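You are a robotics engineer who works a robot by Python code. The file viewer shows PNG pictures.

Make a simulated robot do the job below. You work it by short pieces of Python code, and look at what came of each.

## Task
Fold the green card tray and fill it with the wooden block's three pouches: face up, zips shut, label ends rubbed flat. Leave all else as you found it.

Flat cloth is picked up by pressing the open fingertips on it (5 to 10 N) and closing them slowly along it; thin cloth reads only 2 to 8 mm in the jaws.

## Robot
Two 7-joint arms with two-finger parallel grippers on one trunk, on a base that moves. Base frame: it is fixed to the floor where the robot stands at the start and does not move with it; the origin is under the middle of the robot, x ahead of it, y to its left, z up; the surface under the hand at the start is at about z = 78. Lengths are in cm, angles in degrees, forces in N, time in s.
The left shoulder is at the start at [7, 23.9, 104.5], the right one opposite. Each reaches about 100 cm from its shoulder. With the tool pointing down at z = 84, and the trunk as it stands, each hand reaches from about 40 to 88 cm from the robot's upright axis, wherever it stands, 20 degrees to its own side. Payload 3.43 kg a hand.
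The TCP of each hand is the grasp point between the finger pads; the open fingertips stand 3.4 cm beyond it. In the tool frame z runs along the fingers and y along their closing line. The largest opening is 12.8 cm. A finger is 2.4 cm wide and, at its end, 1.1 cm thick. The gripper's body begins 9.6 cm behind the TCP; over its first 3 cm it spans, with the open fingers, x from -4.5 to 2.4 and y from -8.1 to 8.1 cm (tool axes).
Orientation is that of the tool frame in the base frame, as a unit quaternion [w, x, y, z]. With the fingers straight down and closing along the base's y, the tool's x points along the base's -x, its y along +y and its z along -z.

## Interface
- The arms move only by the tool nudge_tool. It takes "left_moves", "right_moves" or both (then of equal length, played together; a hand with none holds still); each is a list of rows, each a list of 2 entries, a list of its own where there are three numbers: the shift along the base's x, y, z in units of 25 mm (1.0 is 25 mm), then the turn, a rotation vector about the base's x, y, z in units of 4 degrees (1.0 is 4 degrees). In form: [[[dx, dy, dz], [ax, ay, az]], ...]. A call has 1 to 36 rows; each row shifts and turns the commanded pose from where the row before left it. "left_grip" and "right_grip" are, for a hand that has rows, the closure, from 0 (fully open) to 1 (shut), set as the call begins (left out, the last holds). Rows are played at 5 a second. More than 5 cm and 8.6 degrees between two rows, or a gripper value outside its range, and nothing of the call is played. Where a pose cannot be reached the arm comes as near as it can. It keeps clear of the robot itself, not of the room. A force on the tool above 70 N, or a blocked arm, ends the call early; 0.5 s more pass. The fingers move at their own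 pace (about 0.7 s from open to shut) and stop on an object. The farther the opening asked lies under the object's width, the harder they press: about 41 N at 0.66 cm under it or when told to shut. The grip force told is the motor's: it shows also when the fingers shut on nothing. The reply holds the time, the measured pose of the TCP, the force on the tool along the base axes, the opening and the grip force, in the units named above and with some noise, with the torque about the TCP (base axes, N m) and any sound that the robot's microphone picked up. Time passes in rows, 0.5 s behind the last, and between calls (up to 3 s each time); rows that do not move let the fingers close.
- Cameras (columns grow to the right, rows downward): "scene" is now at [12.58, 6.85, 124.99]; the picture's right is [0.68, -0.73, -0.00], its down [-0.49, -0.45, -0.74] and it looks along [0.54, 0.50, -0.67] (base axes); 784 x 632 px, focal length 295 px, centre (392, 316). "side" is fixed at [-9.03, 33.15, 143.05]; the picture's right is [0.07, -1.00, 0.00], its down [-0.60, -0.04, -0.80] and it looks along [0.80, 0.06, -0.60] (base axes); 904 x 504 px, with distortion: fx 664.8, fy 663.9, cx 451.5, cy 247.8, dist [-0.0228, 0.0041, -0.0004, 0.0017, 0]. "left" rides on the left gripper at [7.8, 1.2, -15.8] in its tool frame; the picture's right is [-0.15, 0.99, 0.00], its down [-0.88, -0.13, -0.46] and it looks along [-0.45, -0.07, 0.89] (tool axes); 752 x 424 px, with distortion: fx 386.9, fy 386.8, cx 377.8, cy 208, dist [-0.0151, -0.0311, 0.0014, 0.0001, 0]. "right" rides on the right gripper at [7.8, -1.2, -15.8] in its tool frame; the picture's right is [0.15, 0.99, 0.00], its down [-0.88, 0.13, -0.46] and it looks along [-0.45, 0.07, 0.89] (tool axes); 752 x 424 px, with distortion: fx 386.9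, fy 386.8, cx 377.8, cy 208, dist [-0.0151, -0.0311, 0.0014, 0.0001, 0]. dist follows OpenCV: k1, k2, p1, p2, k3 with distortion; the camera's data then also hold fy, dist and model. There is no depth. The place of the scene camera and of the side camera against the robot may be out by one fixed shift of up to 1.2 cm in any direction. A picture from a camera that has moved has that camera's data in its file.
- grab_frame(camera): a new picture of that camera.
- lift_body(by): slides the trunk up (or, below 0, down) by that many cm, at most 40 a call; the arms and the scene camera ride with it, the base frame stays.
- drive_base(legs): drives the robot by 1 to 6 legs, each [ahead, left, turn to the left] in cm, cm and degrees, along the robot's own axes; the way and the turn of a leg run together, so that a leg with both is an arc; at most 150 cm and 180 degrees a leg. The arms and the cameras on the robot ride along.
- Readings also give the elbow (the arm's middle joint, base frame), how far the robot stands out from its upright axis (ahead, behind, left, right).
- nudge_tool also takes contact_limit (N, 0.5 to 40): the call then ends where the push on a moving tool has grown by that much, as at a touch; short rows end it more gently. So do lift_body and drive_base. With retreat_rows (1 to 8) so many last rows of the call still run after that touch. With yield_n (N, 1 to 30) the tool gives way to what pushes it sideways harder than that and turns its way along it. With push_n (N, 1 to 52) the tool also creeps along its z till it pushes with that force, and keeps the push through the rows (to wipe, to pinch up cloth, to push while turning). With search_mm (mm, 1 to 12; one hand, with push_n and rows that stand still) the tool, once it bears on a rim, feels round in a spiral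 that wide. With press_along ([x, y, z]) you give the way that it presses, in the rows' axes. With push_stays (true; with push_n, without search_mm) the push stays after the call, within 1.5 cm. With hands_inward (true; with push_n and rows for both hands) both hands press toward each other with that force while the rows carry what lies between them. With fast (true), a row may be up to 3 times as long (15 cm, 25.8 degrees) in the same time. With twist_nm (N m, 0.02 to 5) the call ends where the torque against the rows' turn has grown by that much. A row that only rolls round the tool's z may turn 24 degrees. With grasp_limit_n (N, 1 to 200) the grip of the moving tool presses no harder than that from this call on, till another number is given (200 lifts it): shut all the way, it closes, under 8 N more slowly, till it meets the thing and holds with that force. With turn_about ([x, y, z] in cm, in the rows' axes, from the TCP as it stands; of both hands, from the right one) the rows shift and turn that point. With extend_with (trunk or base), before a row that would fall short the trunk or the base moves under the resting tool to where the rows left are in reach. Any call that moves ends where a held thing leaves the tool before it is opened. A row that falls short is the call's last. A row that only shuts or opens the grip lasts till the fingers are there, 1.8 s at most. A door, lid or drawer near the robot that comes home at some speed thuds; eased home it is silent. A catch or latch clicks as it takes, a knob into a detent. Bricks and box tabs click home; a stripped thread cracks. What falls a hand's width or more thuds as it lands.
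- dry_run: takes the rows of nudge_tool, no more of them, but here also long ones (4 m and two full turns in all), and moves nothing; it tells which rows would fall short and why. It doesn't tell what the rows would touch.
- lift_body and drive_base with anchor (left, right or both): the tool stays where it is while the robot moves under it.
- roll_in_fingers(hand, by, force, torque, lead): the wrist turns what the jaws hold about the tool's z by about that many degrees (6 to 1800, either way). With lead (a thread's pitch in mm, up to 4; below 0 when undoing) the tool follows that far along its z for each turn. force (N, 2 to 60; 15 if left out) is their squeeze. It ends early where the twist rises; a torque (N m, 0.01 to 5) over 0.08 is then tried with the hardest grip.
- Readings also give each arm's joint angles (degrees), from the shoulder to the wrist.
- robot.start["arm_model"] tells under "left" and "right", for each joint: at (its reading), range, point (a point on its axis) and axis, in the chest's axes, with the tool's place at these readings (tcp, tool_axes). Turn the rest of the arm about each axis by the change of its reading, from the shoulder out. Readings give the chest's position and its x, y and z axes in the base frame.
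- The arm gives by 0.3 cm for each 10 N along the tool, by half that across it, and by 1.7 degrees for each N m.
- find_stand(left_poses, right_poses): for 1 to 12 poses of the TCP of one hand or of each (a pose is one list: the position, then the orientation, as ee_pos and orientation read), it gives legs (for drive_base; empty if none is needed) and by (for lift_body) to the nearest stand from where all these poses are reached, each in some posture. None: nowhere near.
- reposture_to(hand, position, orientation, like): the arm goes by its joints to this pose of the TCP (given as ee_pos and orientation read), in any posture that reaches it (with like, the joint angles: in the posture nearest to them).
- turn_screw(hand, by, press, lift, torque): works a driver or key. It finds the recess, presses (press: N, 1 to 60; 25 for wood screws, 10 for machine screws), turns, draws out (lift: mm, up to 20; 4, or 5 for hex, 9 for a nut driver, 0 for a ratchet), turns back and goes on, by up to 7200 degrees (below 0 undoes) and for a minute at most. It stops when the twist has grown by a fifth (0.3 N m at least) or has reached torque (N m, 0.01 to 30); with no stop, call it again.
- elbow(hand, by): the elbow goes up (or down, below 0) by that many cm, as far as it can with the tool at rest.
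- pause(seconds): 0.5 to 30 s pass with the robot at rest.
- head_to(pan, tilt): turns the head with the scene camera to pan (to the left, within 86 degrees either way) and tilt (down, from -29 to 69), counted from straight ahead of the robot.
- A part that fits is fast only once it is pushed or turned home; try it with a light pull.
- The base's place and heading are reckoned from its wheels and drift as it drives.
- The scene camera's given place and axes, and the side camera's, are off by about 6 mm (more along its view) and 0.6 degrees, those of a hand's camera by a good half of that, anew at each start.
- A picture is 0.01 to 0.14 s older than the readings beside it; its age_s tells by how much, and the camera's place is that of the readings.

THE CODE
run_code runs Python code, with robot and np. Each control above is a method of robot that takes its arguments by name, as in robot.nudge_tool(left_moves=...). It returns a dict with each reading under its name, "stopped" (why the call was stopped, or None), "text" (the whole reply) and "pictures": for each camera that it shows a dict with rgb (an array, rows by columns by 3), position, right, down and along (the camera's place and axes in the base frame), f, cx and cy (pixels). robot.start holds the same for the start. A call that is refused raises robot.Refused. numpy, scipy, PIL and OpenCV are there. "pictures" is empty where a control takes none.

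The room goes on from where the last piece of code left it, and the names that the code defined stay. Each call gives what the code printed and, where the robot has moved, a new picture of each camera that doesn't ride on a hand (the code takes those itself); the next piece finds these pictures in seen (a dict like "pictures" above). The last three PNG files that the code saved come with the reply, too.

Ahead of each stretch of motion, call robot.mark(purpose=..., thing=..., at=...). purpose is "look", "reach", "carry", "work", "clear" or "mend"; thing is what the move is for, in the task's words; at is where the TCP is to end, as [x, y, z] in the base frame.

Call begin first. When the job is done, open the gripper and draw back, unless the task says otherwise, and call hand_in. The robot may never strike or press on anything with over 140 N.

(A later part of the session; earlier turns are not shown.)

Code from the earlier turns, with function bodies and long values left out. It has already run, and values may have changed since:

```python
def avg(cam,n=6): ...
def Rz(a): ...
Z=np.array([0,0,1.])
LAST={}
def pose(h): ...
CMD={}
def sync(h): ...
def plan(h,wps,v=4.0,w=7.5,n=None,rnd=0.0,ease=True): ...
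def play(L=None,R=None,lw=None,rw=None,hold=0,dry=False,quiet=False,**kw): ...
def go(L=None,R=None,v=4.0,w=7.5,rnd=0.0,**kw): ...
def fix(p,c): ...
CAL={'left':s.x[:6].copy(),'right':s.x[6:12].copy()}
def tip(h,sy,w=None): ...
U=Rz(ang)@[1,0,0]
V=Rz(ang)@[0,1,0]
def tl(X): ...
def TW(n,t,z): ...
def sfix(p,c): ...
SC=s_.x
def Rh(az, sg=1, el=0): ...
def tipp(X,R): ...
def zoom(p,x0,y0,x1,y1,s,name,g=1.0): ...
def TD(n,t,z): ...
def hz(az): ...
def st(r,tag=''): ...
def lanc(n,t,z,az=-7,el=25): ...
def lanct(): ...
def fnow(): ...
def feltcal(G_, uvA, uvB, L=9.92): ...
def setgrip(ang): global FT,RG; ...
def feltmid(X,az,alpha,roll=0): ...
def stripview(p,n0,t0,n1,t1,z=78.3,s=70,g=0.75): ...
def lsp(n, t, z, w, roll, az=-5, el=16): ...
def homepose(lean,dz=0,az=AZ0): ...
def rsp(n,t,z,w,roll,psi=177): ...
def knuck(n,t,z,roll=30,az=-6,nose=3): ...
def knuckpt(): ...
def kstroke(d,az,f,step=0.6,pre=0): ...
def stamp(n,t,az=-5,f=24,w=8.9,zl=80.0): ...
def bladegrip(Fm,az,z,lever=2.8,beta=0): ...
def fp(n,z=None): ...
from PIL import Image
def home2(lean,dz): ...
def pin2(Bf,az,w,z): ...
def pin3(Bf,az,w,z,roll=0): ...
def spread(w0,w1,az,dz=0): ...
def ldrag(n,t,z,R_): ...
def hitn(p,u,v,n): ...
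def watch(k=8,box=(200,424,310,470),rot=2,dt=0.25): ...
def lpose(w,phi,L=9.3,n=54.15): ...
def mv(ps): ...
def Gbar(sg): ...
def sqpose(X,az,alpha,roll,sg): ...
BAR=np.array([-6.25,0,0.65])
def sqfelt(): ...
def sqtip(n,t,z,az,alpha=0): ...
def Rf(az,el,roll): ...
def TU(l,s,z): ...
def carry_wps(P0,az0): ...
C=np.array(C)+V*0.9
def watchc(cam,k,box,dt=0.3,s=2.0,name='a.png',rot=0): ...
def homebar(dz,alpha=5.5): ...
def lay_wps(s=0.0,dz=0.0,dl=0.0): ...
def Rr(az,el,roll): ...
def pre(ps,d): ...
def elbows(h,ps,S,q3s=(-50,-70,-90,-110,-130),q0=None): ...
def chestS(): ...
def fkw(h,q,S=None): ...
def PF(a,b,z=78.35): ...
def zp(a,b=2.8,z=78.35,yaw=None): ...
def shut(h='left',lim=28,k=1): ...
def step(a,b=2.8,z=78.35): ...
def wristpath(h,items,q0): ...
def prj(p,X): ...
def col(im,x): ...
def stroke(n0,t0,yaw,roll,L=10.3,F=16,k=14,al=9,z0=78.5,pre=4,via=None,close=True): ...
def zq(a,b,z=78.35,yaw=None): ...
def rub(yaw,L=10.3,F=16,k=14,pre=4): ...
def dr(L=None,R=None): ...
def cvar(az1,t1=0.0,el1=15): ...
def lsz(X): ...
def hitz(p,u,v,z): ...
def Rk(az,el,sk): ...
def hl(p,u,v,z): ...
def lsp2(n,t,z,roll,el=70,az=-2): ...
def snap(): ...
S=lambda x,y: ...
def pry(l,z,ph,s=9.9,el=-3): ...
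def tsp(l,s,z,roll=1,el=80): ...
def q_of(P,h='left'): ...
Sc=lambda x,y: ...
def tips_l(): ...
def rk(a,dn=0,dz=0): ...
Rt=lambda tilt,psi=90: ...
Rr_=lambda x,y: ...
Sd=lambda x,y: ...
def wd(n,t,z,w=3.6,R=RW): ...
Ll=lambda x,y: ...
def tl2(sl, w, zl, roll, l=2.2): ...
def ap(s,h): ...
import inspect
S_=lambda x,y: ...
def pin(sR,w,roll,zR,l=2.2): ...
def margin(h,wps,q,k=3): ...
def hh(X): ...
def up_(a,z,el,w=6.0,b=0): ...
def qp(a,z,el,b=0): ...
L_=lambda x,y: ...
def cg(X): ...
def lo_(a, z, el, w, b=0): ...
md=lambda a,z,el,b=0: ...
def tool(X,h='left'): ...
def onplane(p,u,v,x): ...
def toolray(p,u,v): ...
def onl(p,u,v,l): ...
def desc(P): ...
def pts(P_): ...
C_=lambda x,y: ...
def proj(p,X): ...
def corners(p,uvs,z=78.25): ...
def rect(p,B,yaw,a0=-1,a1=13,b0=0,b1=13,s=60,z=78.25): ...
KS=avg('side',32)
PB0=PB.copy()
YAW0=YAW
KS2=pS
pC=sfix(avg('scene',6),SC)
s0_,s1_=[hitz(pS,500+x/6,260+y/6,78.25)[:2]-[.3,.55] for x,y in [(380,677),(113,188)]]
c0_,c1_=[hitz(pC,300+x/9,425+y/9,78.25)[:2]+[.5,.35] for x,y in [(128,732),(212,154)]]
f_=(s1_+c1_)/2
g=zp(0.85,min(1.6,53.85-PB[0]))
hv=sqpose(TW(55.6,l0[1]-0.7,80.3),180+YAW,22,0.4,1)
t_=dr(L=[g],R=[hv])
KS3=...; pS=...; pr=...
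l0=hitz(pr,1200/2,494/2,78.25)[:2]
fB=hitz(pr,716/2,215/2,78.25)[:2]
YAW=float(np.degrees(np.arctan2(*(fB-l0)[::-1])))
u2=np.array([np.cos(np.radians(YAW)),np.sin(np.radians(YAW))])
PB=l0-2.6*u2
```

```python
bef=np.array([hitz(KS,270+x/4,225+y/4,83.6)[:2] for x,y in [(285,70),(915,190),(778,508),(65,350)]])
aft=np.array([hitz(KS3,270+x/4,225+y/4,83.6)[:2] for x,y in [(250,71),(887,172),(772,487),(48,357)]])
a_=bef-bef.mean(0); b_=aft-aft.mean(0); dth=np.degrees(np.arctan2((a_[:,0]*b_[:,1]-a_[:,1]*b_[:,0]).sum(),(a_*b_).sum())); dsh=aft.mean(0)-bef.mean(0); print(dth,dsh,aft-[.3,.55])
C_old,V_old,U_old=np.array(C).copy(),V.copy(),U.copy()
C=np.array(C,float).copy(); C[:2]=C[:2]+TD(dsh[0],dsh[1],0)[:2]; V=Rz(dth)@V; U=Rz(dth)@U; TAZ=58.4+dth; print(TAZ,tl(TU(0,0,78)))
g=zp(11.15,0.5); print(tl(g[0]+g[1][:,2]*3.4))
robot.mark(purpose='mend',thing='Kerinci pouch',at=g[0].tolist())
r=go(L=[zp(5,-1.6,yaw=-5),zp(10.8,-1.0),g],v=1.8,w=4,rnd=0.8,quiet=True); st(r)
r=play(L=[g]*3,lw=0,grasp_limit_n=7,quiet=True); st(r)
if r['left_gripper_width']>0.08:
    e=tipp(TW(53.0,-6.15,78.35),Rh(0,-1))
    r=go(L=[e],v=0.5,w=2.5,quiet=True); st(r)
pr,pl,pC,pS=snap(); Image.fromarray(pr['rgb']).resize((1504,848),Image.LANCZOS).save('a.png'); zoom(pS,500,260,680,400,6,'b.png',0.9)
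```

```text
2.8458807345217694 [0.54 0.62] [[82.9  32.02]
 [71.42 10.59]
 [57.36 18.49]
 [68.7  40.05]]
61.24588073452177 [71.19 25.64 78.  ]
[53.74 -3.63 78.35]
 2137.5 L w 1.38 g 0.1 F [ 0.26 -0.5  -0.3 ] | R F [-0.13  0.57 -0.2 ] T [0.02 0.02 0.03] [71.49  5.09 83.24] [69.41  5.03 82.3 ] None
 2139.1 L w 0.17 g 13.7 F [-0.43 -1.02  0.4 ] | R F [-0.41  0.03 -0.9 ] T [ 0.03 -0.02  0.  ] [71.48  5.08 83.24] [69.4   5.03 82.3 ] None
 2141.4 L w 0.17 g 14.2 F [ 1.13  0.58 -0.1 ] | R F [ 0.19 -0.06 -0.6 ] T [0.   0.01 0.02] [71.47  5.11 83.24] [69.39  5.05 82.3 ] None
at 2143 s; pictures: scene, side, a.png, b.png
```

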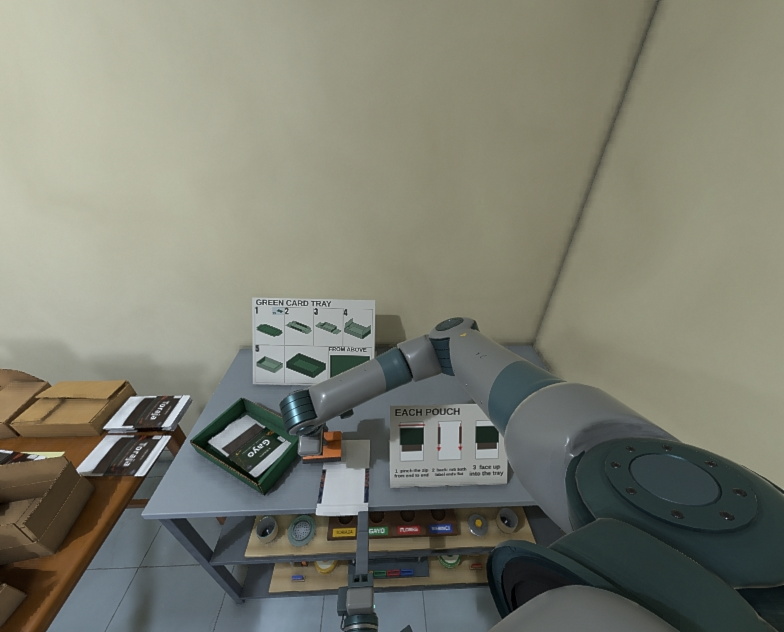

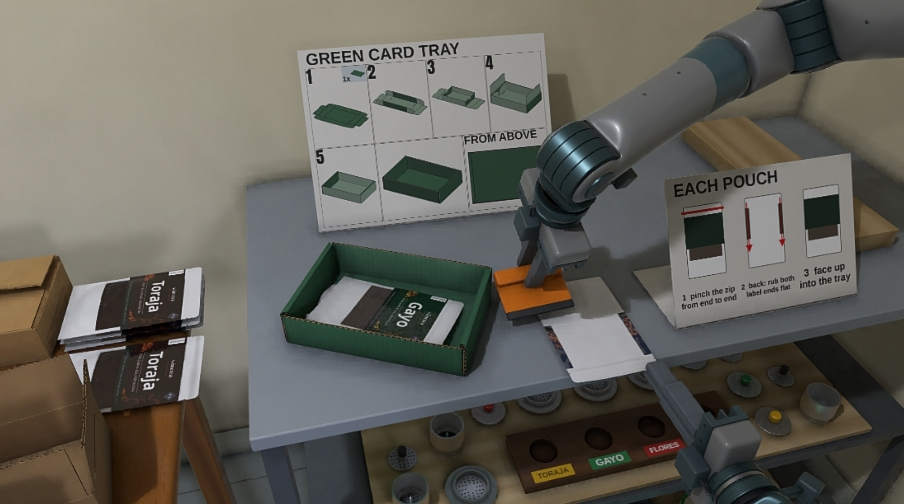

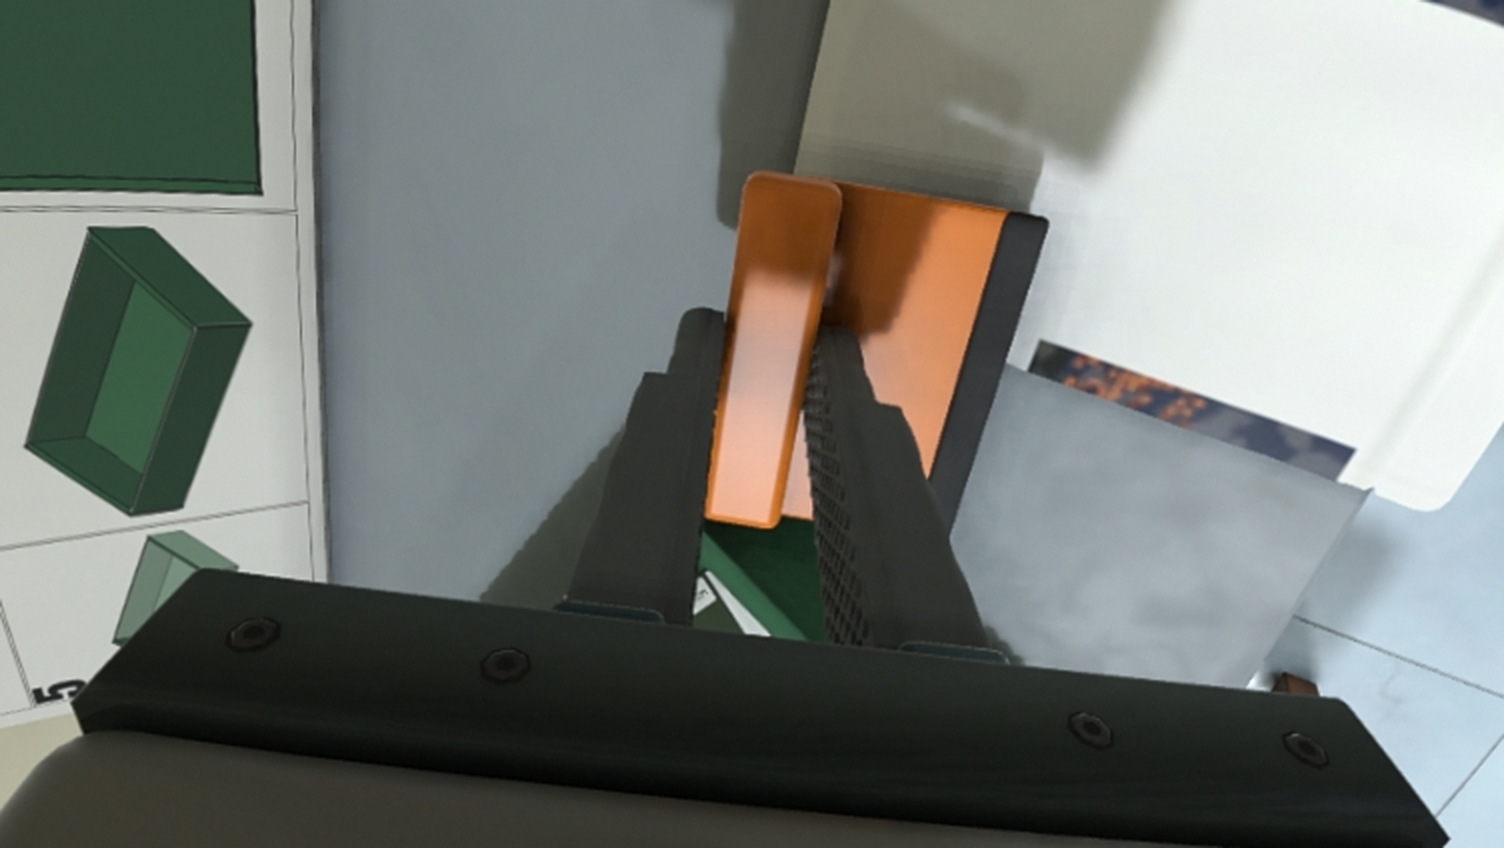

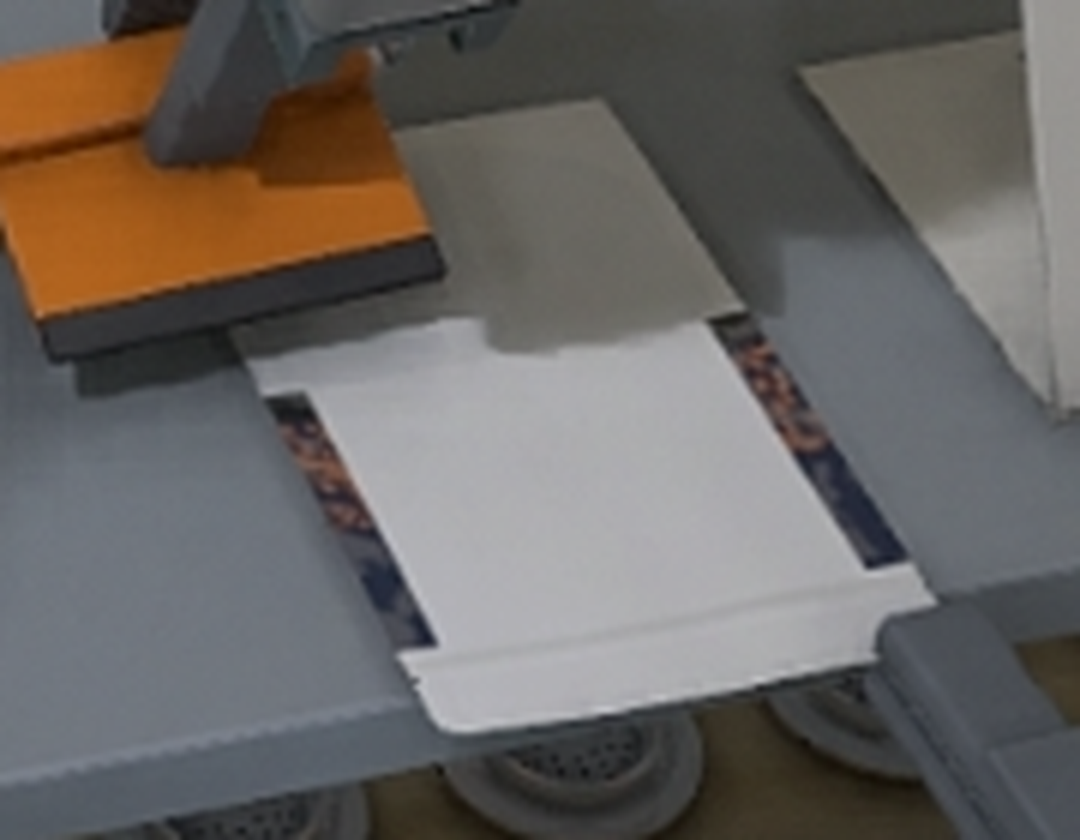

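```python
import inspect
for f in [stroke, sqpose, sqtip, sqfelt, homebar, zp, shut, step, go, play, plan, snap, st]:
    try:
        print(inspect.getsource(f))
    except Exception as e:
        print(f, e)
st()
pr,pl,pC,pS = snap()
```

```text
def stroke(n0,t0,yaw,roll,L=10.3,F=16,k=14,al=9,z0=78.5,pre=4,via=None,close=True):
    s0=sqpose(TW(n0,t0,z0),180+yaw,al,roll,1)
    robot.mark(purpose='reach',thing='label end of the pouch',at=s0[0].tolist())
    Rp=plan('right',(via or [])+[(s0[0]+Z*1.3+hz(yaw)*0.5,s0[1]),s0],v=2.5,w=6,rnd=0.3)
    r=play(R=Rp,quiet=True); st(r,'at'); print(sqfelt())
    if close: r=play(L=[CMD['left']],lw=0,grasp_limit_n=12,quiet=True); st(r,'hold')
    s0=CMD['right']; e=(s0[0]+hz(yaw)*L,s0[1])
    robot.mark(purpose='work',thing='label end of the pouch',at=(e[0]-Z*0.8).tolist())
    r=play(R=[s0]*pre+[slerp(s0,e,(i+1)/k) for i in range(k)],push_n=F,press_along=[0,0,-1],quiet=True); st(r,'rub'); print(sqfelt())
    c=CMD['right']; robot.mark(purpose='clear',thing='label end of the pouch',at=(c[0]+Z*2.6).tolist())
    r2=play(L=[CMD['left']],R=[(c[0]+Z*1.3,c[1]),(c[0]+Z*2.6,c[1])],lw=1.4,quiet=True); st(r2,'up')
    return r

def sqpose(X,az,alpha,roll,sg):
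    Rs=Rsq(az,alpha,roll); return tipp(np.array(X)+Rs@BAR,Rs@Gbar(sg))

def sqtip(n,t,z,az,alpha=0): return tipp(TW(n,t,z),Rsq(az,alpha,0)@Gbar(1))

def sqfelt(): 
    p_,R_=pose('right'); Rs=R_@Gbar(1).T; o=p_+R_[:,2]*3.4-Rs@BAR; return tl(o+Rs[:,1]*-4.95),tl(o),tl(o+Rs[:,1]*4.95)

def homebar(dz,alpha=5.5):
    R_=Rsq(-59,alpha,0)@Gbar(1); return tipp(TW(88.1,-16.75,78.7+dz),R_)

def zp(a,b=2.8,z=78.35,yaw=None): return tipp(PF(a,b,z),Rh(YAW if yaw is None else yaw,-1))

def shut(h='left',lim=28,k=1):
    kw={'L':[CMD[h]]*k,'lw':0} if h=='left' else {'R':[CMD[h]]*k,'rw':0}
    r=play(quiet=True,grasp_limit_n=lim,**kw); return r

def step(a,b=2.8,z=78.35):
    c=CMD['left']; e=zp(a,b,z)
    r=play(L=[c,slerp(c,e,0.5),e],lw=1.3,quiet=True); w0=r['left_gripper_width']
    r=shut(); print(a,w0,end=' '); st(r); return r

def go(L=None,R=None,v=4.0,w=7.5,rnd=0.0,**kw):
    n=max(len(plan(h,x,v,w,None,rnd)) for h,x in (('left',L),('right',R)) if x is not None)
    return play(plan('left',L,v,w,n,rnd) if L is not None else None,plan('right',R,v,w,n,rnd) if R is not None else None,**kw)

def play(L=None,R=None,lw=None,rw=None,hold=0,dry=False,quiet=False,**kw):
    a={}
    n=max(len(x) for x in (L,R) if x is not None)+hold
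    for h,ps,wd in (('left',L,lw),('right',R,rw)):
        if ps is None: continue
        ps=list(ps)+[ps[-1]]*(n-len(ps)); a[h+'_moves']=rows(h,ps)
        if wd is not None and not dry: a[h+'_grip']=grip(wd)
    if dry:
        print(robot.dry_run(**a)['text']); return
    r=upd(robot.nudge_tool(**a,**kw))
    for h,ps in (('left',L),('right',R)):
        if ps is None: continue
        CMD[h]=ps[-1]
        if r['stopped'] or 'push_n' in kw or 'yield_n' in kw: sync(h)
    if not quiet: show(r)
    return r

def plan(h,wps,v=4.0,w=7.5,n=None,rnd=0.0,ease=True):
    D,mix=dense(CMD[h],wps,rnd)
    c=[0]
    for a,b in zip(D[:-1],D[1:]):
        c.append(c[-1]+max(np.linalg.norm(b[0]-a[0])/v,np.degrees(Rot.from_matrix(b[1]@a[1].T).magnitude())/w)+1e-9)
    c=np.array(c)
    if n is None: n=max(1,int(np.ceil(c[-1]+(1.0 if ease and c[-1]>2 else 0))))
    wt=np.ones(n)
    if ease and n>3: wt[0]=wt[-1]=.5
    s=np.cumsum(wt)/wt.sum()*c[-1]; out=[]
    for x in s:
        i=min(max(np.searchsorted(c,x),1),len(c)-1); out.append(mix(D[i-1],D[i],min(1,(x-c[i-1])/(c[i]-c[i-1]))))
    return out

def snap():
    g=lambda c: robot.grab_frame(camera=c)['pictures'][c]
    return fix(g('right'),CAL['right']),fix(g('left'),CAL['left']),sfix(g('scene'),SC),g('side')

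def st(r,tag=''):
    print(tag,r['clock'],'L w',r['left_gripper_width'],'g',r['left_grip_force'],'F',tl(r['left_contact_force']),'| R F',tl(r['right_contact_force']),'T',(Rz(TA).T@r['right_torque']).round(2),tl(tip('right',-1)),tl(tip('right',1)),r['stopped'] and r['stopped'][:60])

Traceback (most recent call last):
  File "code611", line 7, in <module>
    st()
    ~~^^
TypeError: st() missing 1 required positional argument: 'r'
at 2143 s; pictures: none, as the robot has not moved
```

```python
st(LAST)
pr,pl,pC,pS = snap()
print(sqfelt(), tl(CMD['right'][0]), tl(pose('right')[0]), tl(tip('left',0)) if True else '')
Image.fromarray(pr['rgb']).resize((1504,848),Image.LANCZOS).save('a.png')
Image.fromarray(pl['rgb']).resize((1504,848),Image.LANCZOS).save('b.png')
Image.fromarray(pC['rgb']).resize((1568,1264),Image.LANCZOS).save('c.png')
print(PB,YAW,BAR)
```

```text
2141.4 L w 0.17 g 14.2 F [ 1.13  0.58 -0.1 ] | R F [ 0.19 -0.06 -0.6 ] T [0.   0.01 0.02] [71.47  5.11 83.24] [69.39  5.05 82.3 ] None
(array([64.9 ,  9.85, 79.52]), array([65.  ,  4.9 , 79.61]), array([65.11, -0.04, 79.7 ])) [68.59  5.3  86.45] [69.03  5.1  85.87] [52.83 -6.14 78.28]
[55.83  7.33] -13.346921993700807 [-6.25  0.    0.65]
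at 2145 s; pictures: a.png, b.png, c.png
```

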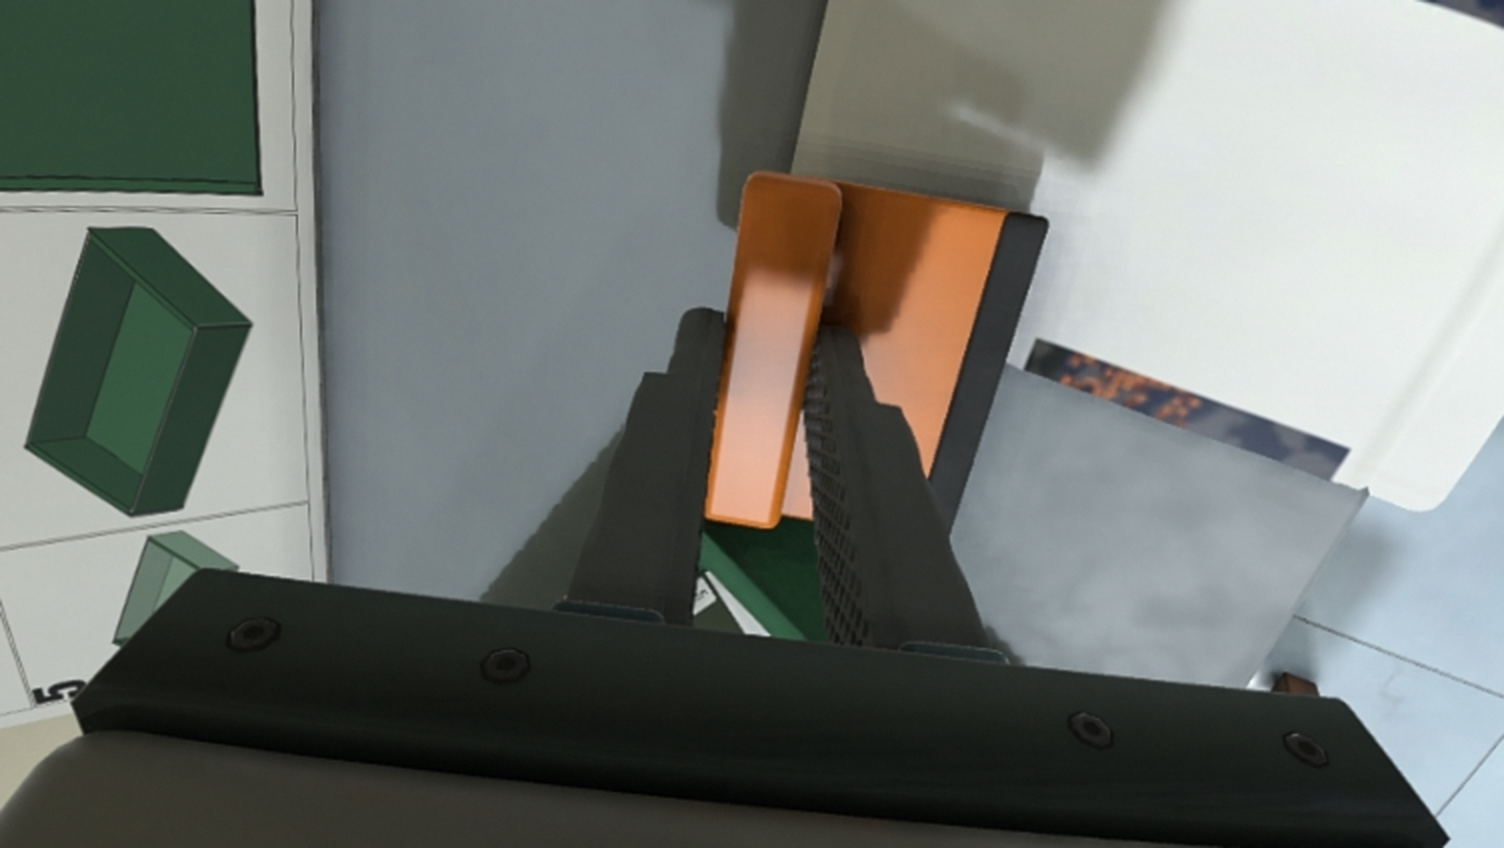

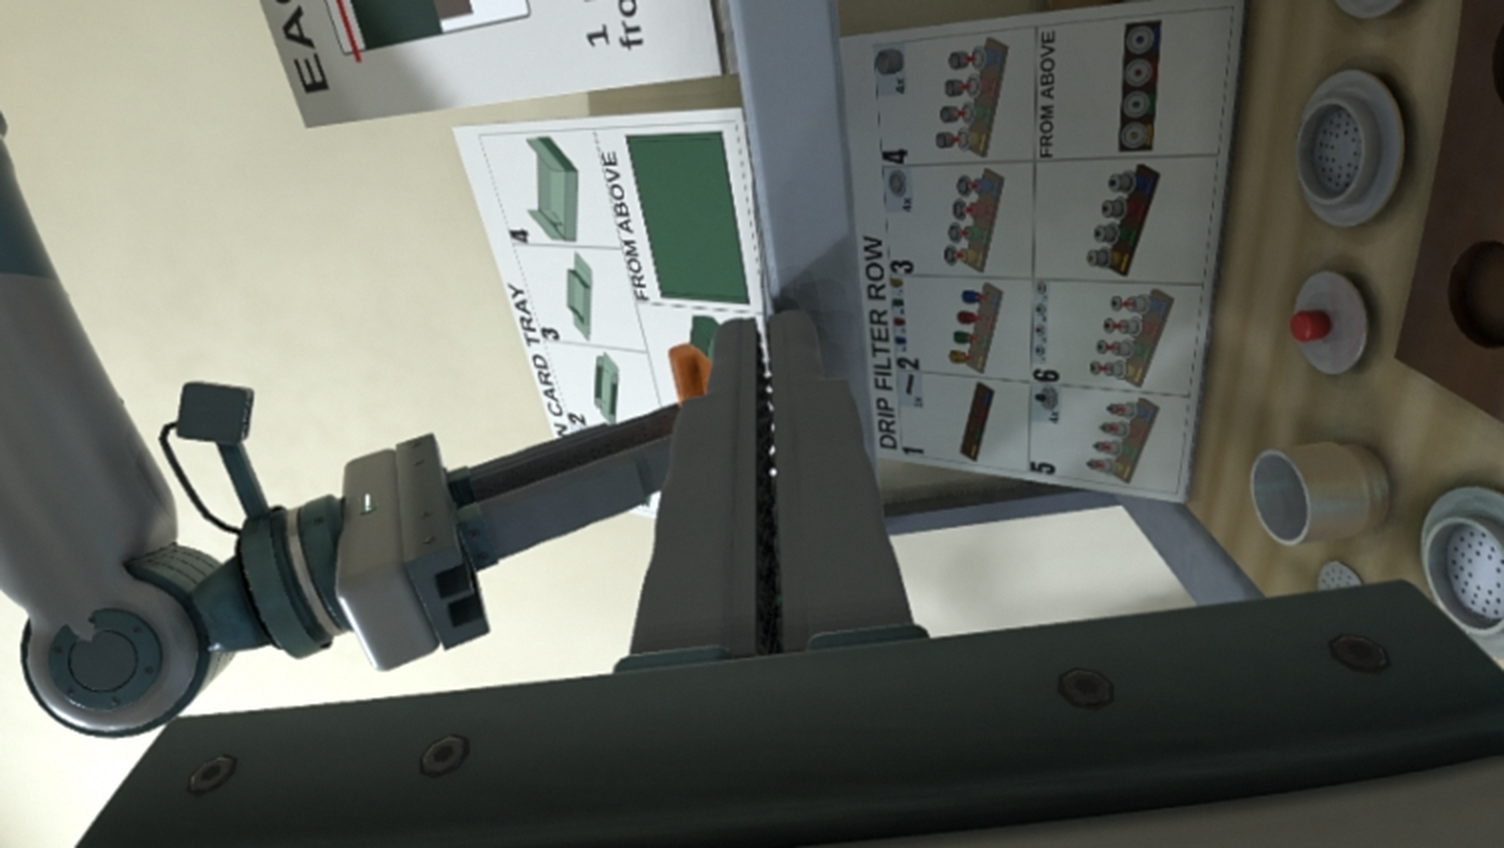

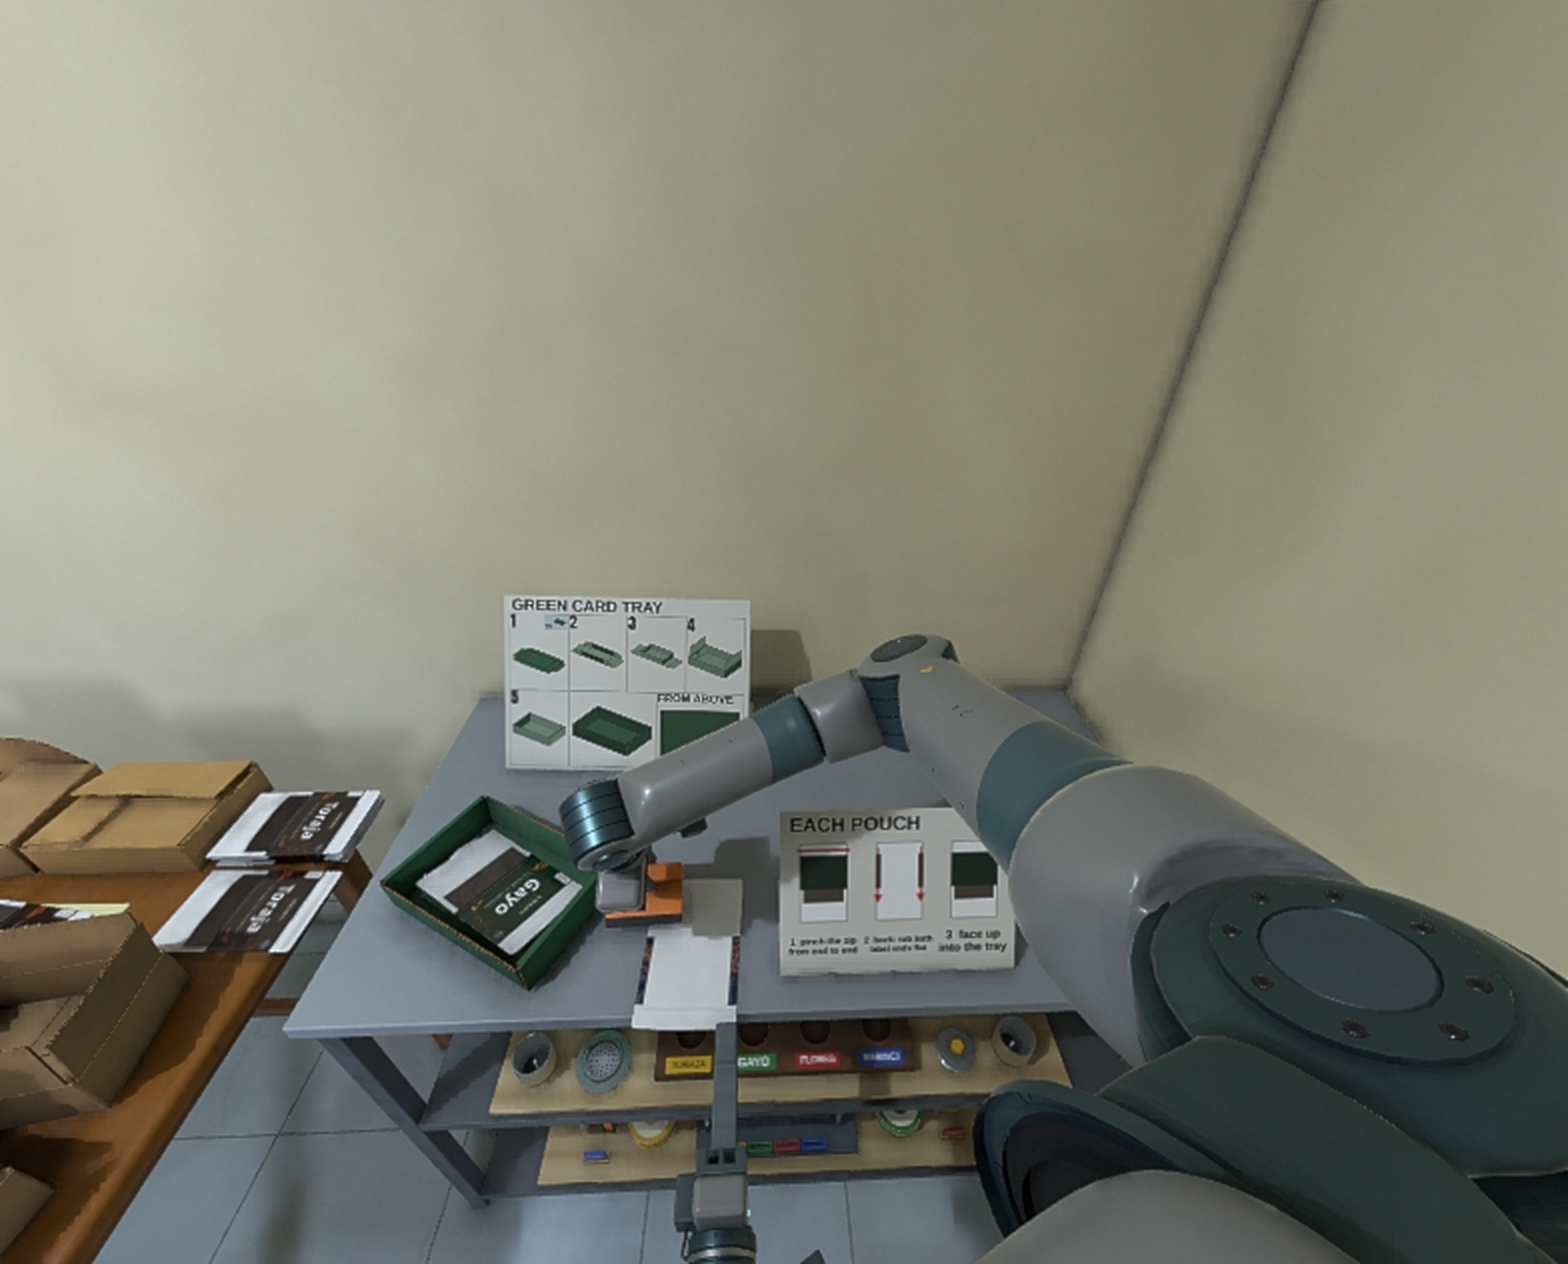

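```python
for u,v in [(1340,483),(1351,451),(1027,372),(1037,340),(1420,513),(1448,492),(1366,490),(1005,365)]:
    print((u,v),hitz(pr,u/2,v/2,78.25))
print(BAR, Gbar(1))
print([tl(TU(l,s,83)) for l,s in [(-12.5,-8.5),(-12.5,8.5),(11.5,-8.5),(11.5,8.5)]])
zoom(pC,280,420,420,540,8,'c.png')
zoom(pr,480,130,752,290,5,'a.png',0.7)
```

```text
(1340, 483) [55.39  5.11 78.25]
(1351, 451) [55.54  4.18 78.25]
(1027, 372) [63.95  4.81 78.25]
(1037, 340) [63.99  3.8  78.25]
(1420, 513) [53.33  5.2  78.25]
(1448, 492) [53.02  4.42 78.25]
(1366, 490) [54.75  5.07 78.25]
(1005, 365) [64.61  4.8  78.25]
[-6.25  0.    0.65] [[-0.  1.  0.]
 [ 1.  0.  0.]
 [ 0.  0. -1.]]
[array([72.63, 10.59, 83.  ]), array([57.73, 18.77, 83.  ]), array([84.18, 31.63, 83.  ]), array([69.28, 39.81, 83.  ])]
at 2145 s; pictures: c.png, a.png
```

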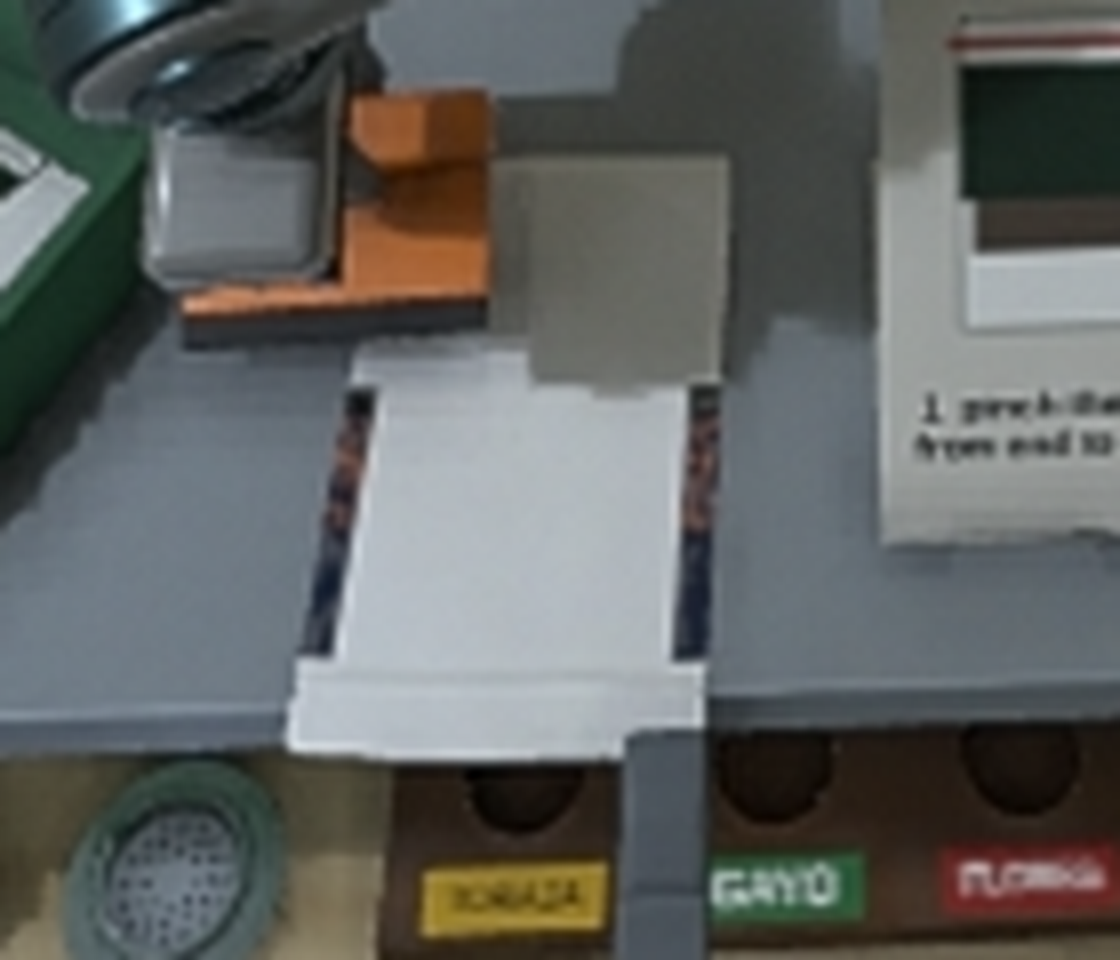

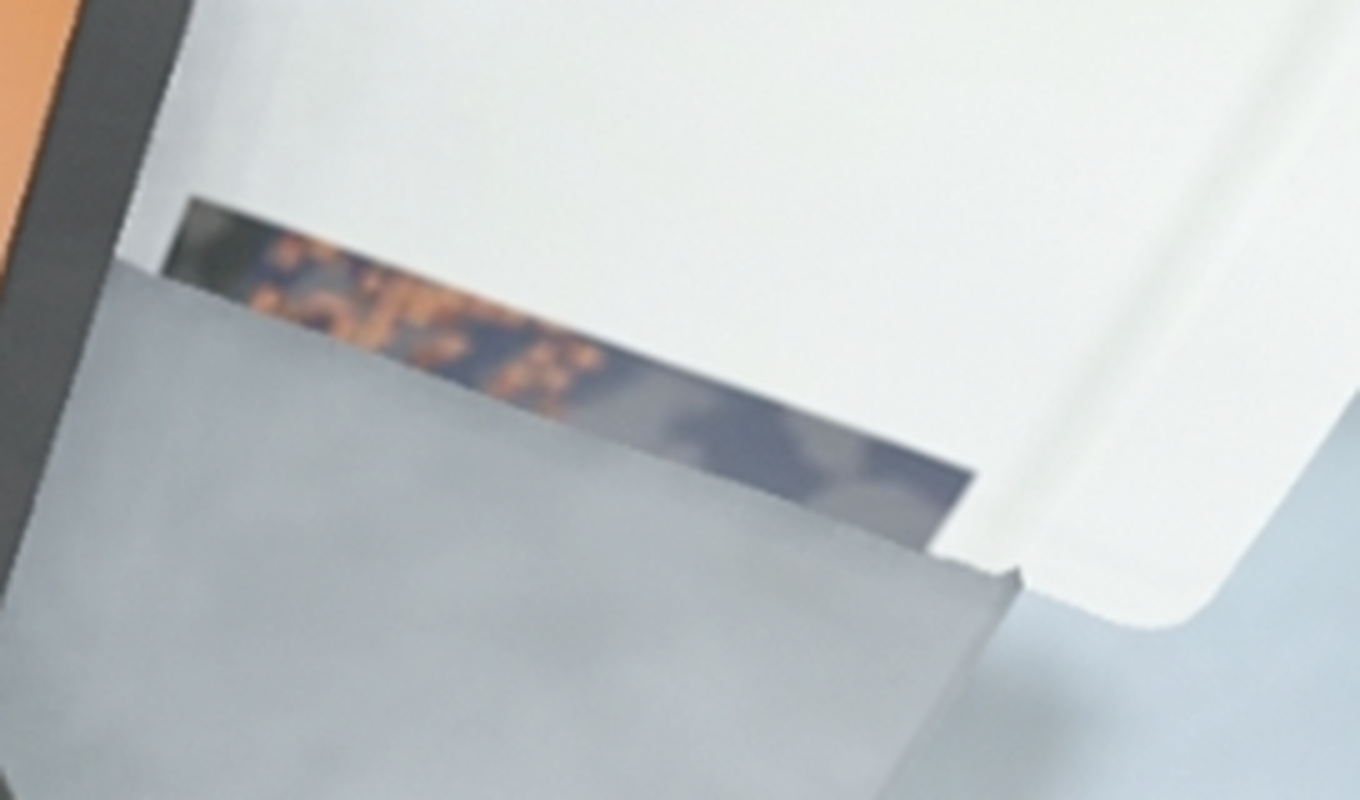

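```python
import linecache,re
ks=[k for k in linecache.cache if k.startswith('code')]
ks=sorted(ks,key=lambda k:int(k[4:]))
PB=np.array([52.9,5.2]); YAW=-2.0
before=avg('right',4) if False else pr
sync('right')
s0=sqpose(TW(54.9,2.7,78.4),180+YAW,11,1.2,1)
eL=zp(0.85,0.92)
print(tl(eL[0]+eL[1][:,2]*3.4))
robot.mark(purpose='reach',thing='label end of the pouch',at=s0[0].tolist())
Rw=[(s0[0]+Z*1.3+hz(YAW)*1.2,s0[1]),s0]
Rp=plan('right',Rw,v=1.8,w=4,rnd=0.3); n=len(Rp)
Lp=[CMD['left']]*2+plan('left',[eL],n=max(n-2,6))
print(n,len(Lp)); print(dr(L=Lp,R=Rp))
r=play(L=Lp,R=Rp,lw=1.5,quiet=True); st(r,'at'); print(sqfelt(), tl(tip('left',0)))
pr,pl,pC,pS = snap()
Image.fromarray(pr['rgb']).resize((1504,848),Image.LANCZOS).save('a.png')
zoom(pl,250,100,500,300,5,'b.png')
zoom(pC,280,420,420,540,8,'c.png')
```

```text
[53.79  4.32 78.35]
7 8
every row is in reach
at 2147.1 L w 1.5 g 0.1 F [-0.13  0.25  0.1 ] | R F [-1.01  0.12 -1.  ] T [-0.03  0.01  0.  ] [61.93  2.33 80.34] [59.69  2.41 79.89] None
(array([55.01,  7.51, 78.15]), array([54.82,  2.57, 78.25]), array([54.62, -2.38, 78.35])) [53.57  4.48 78.26]
at 2147 s; pictures: scene, side, a.png, b.png, c.png
```

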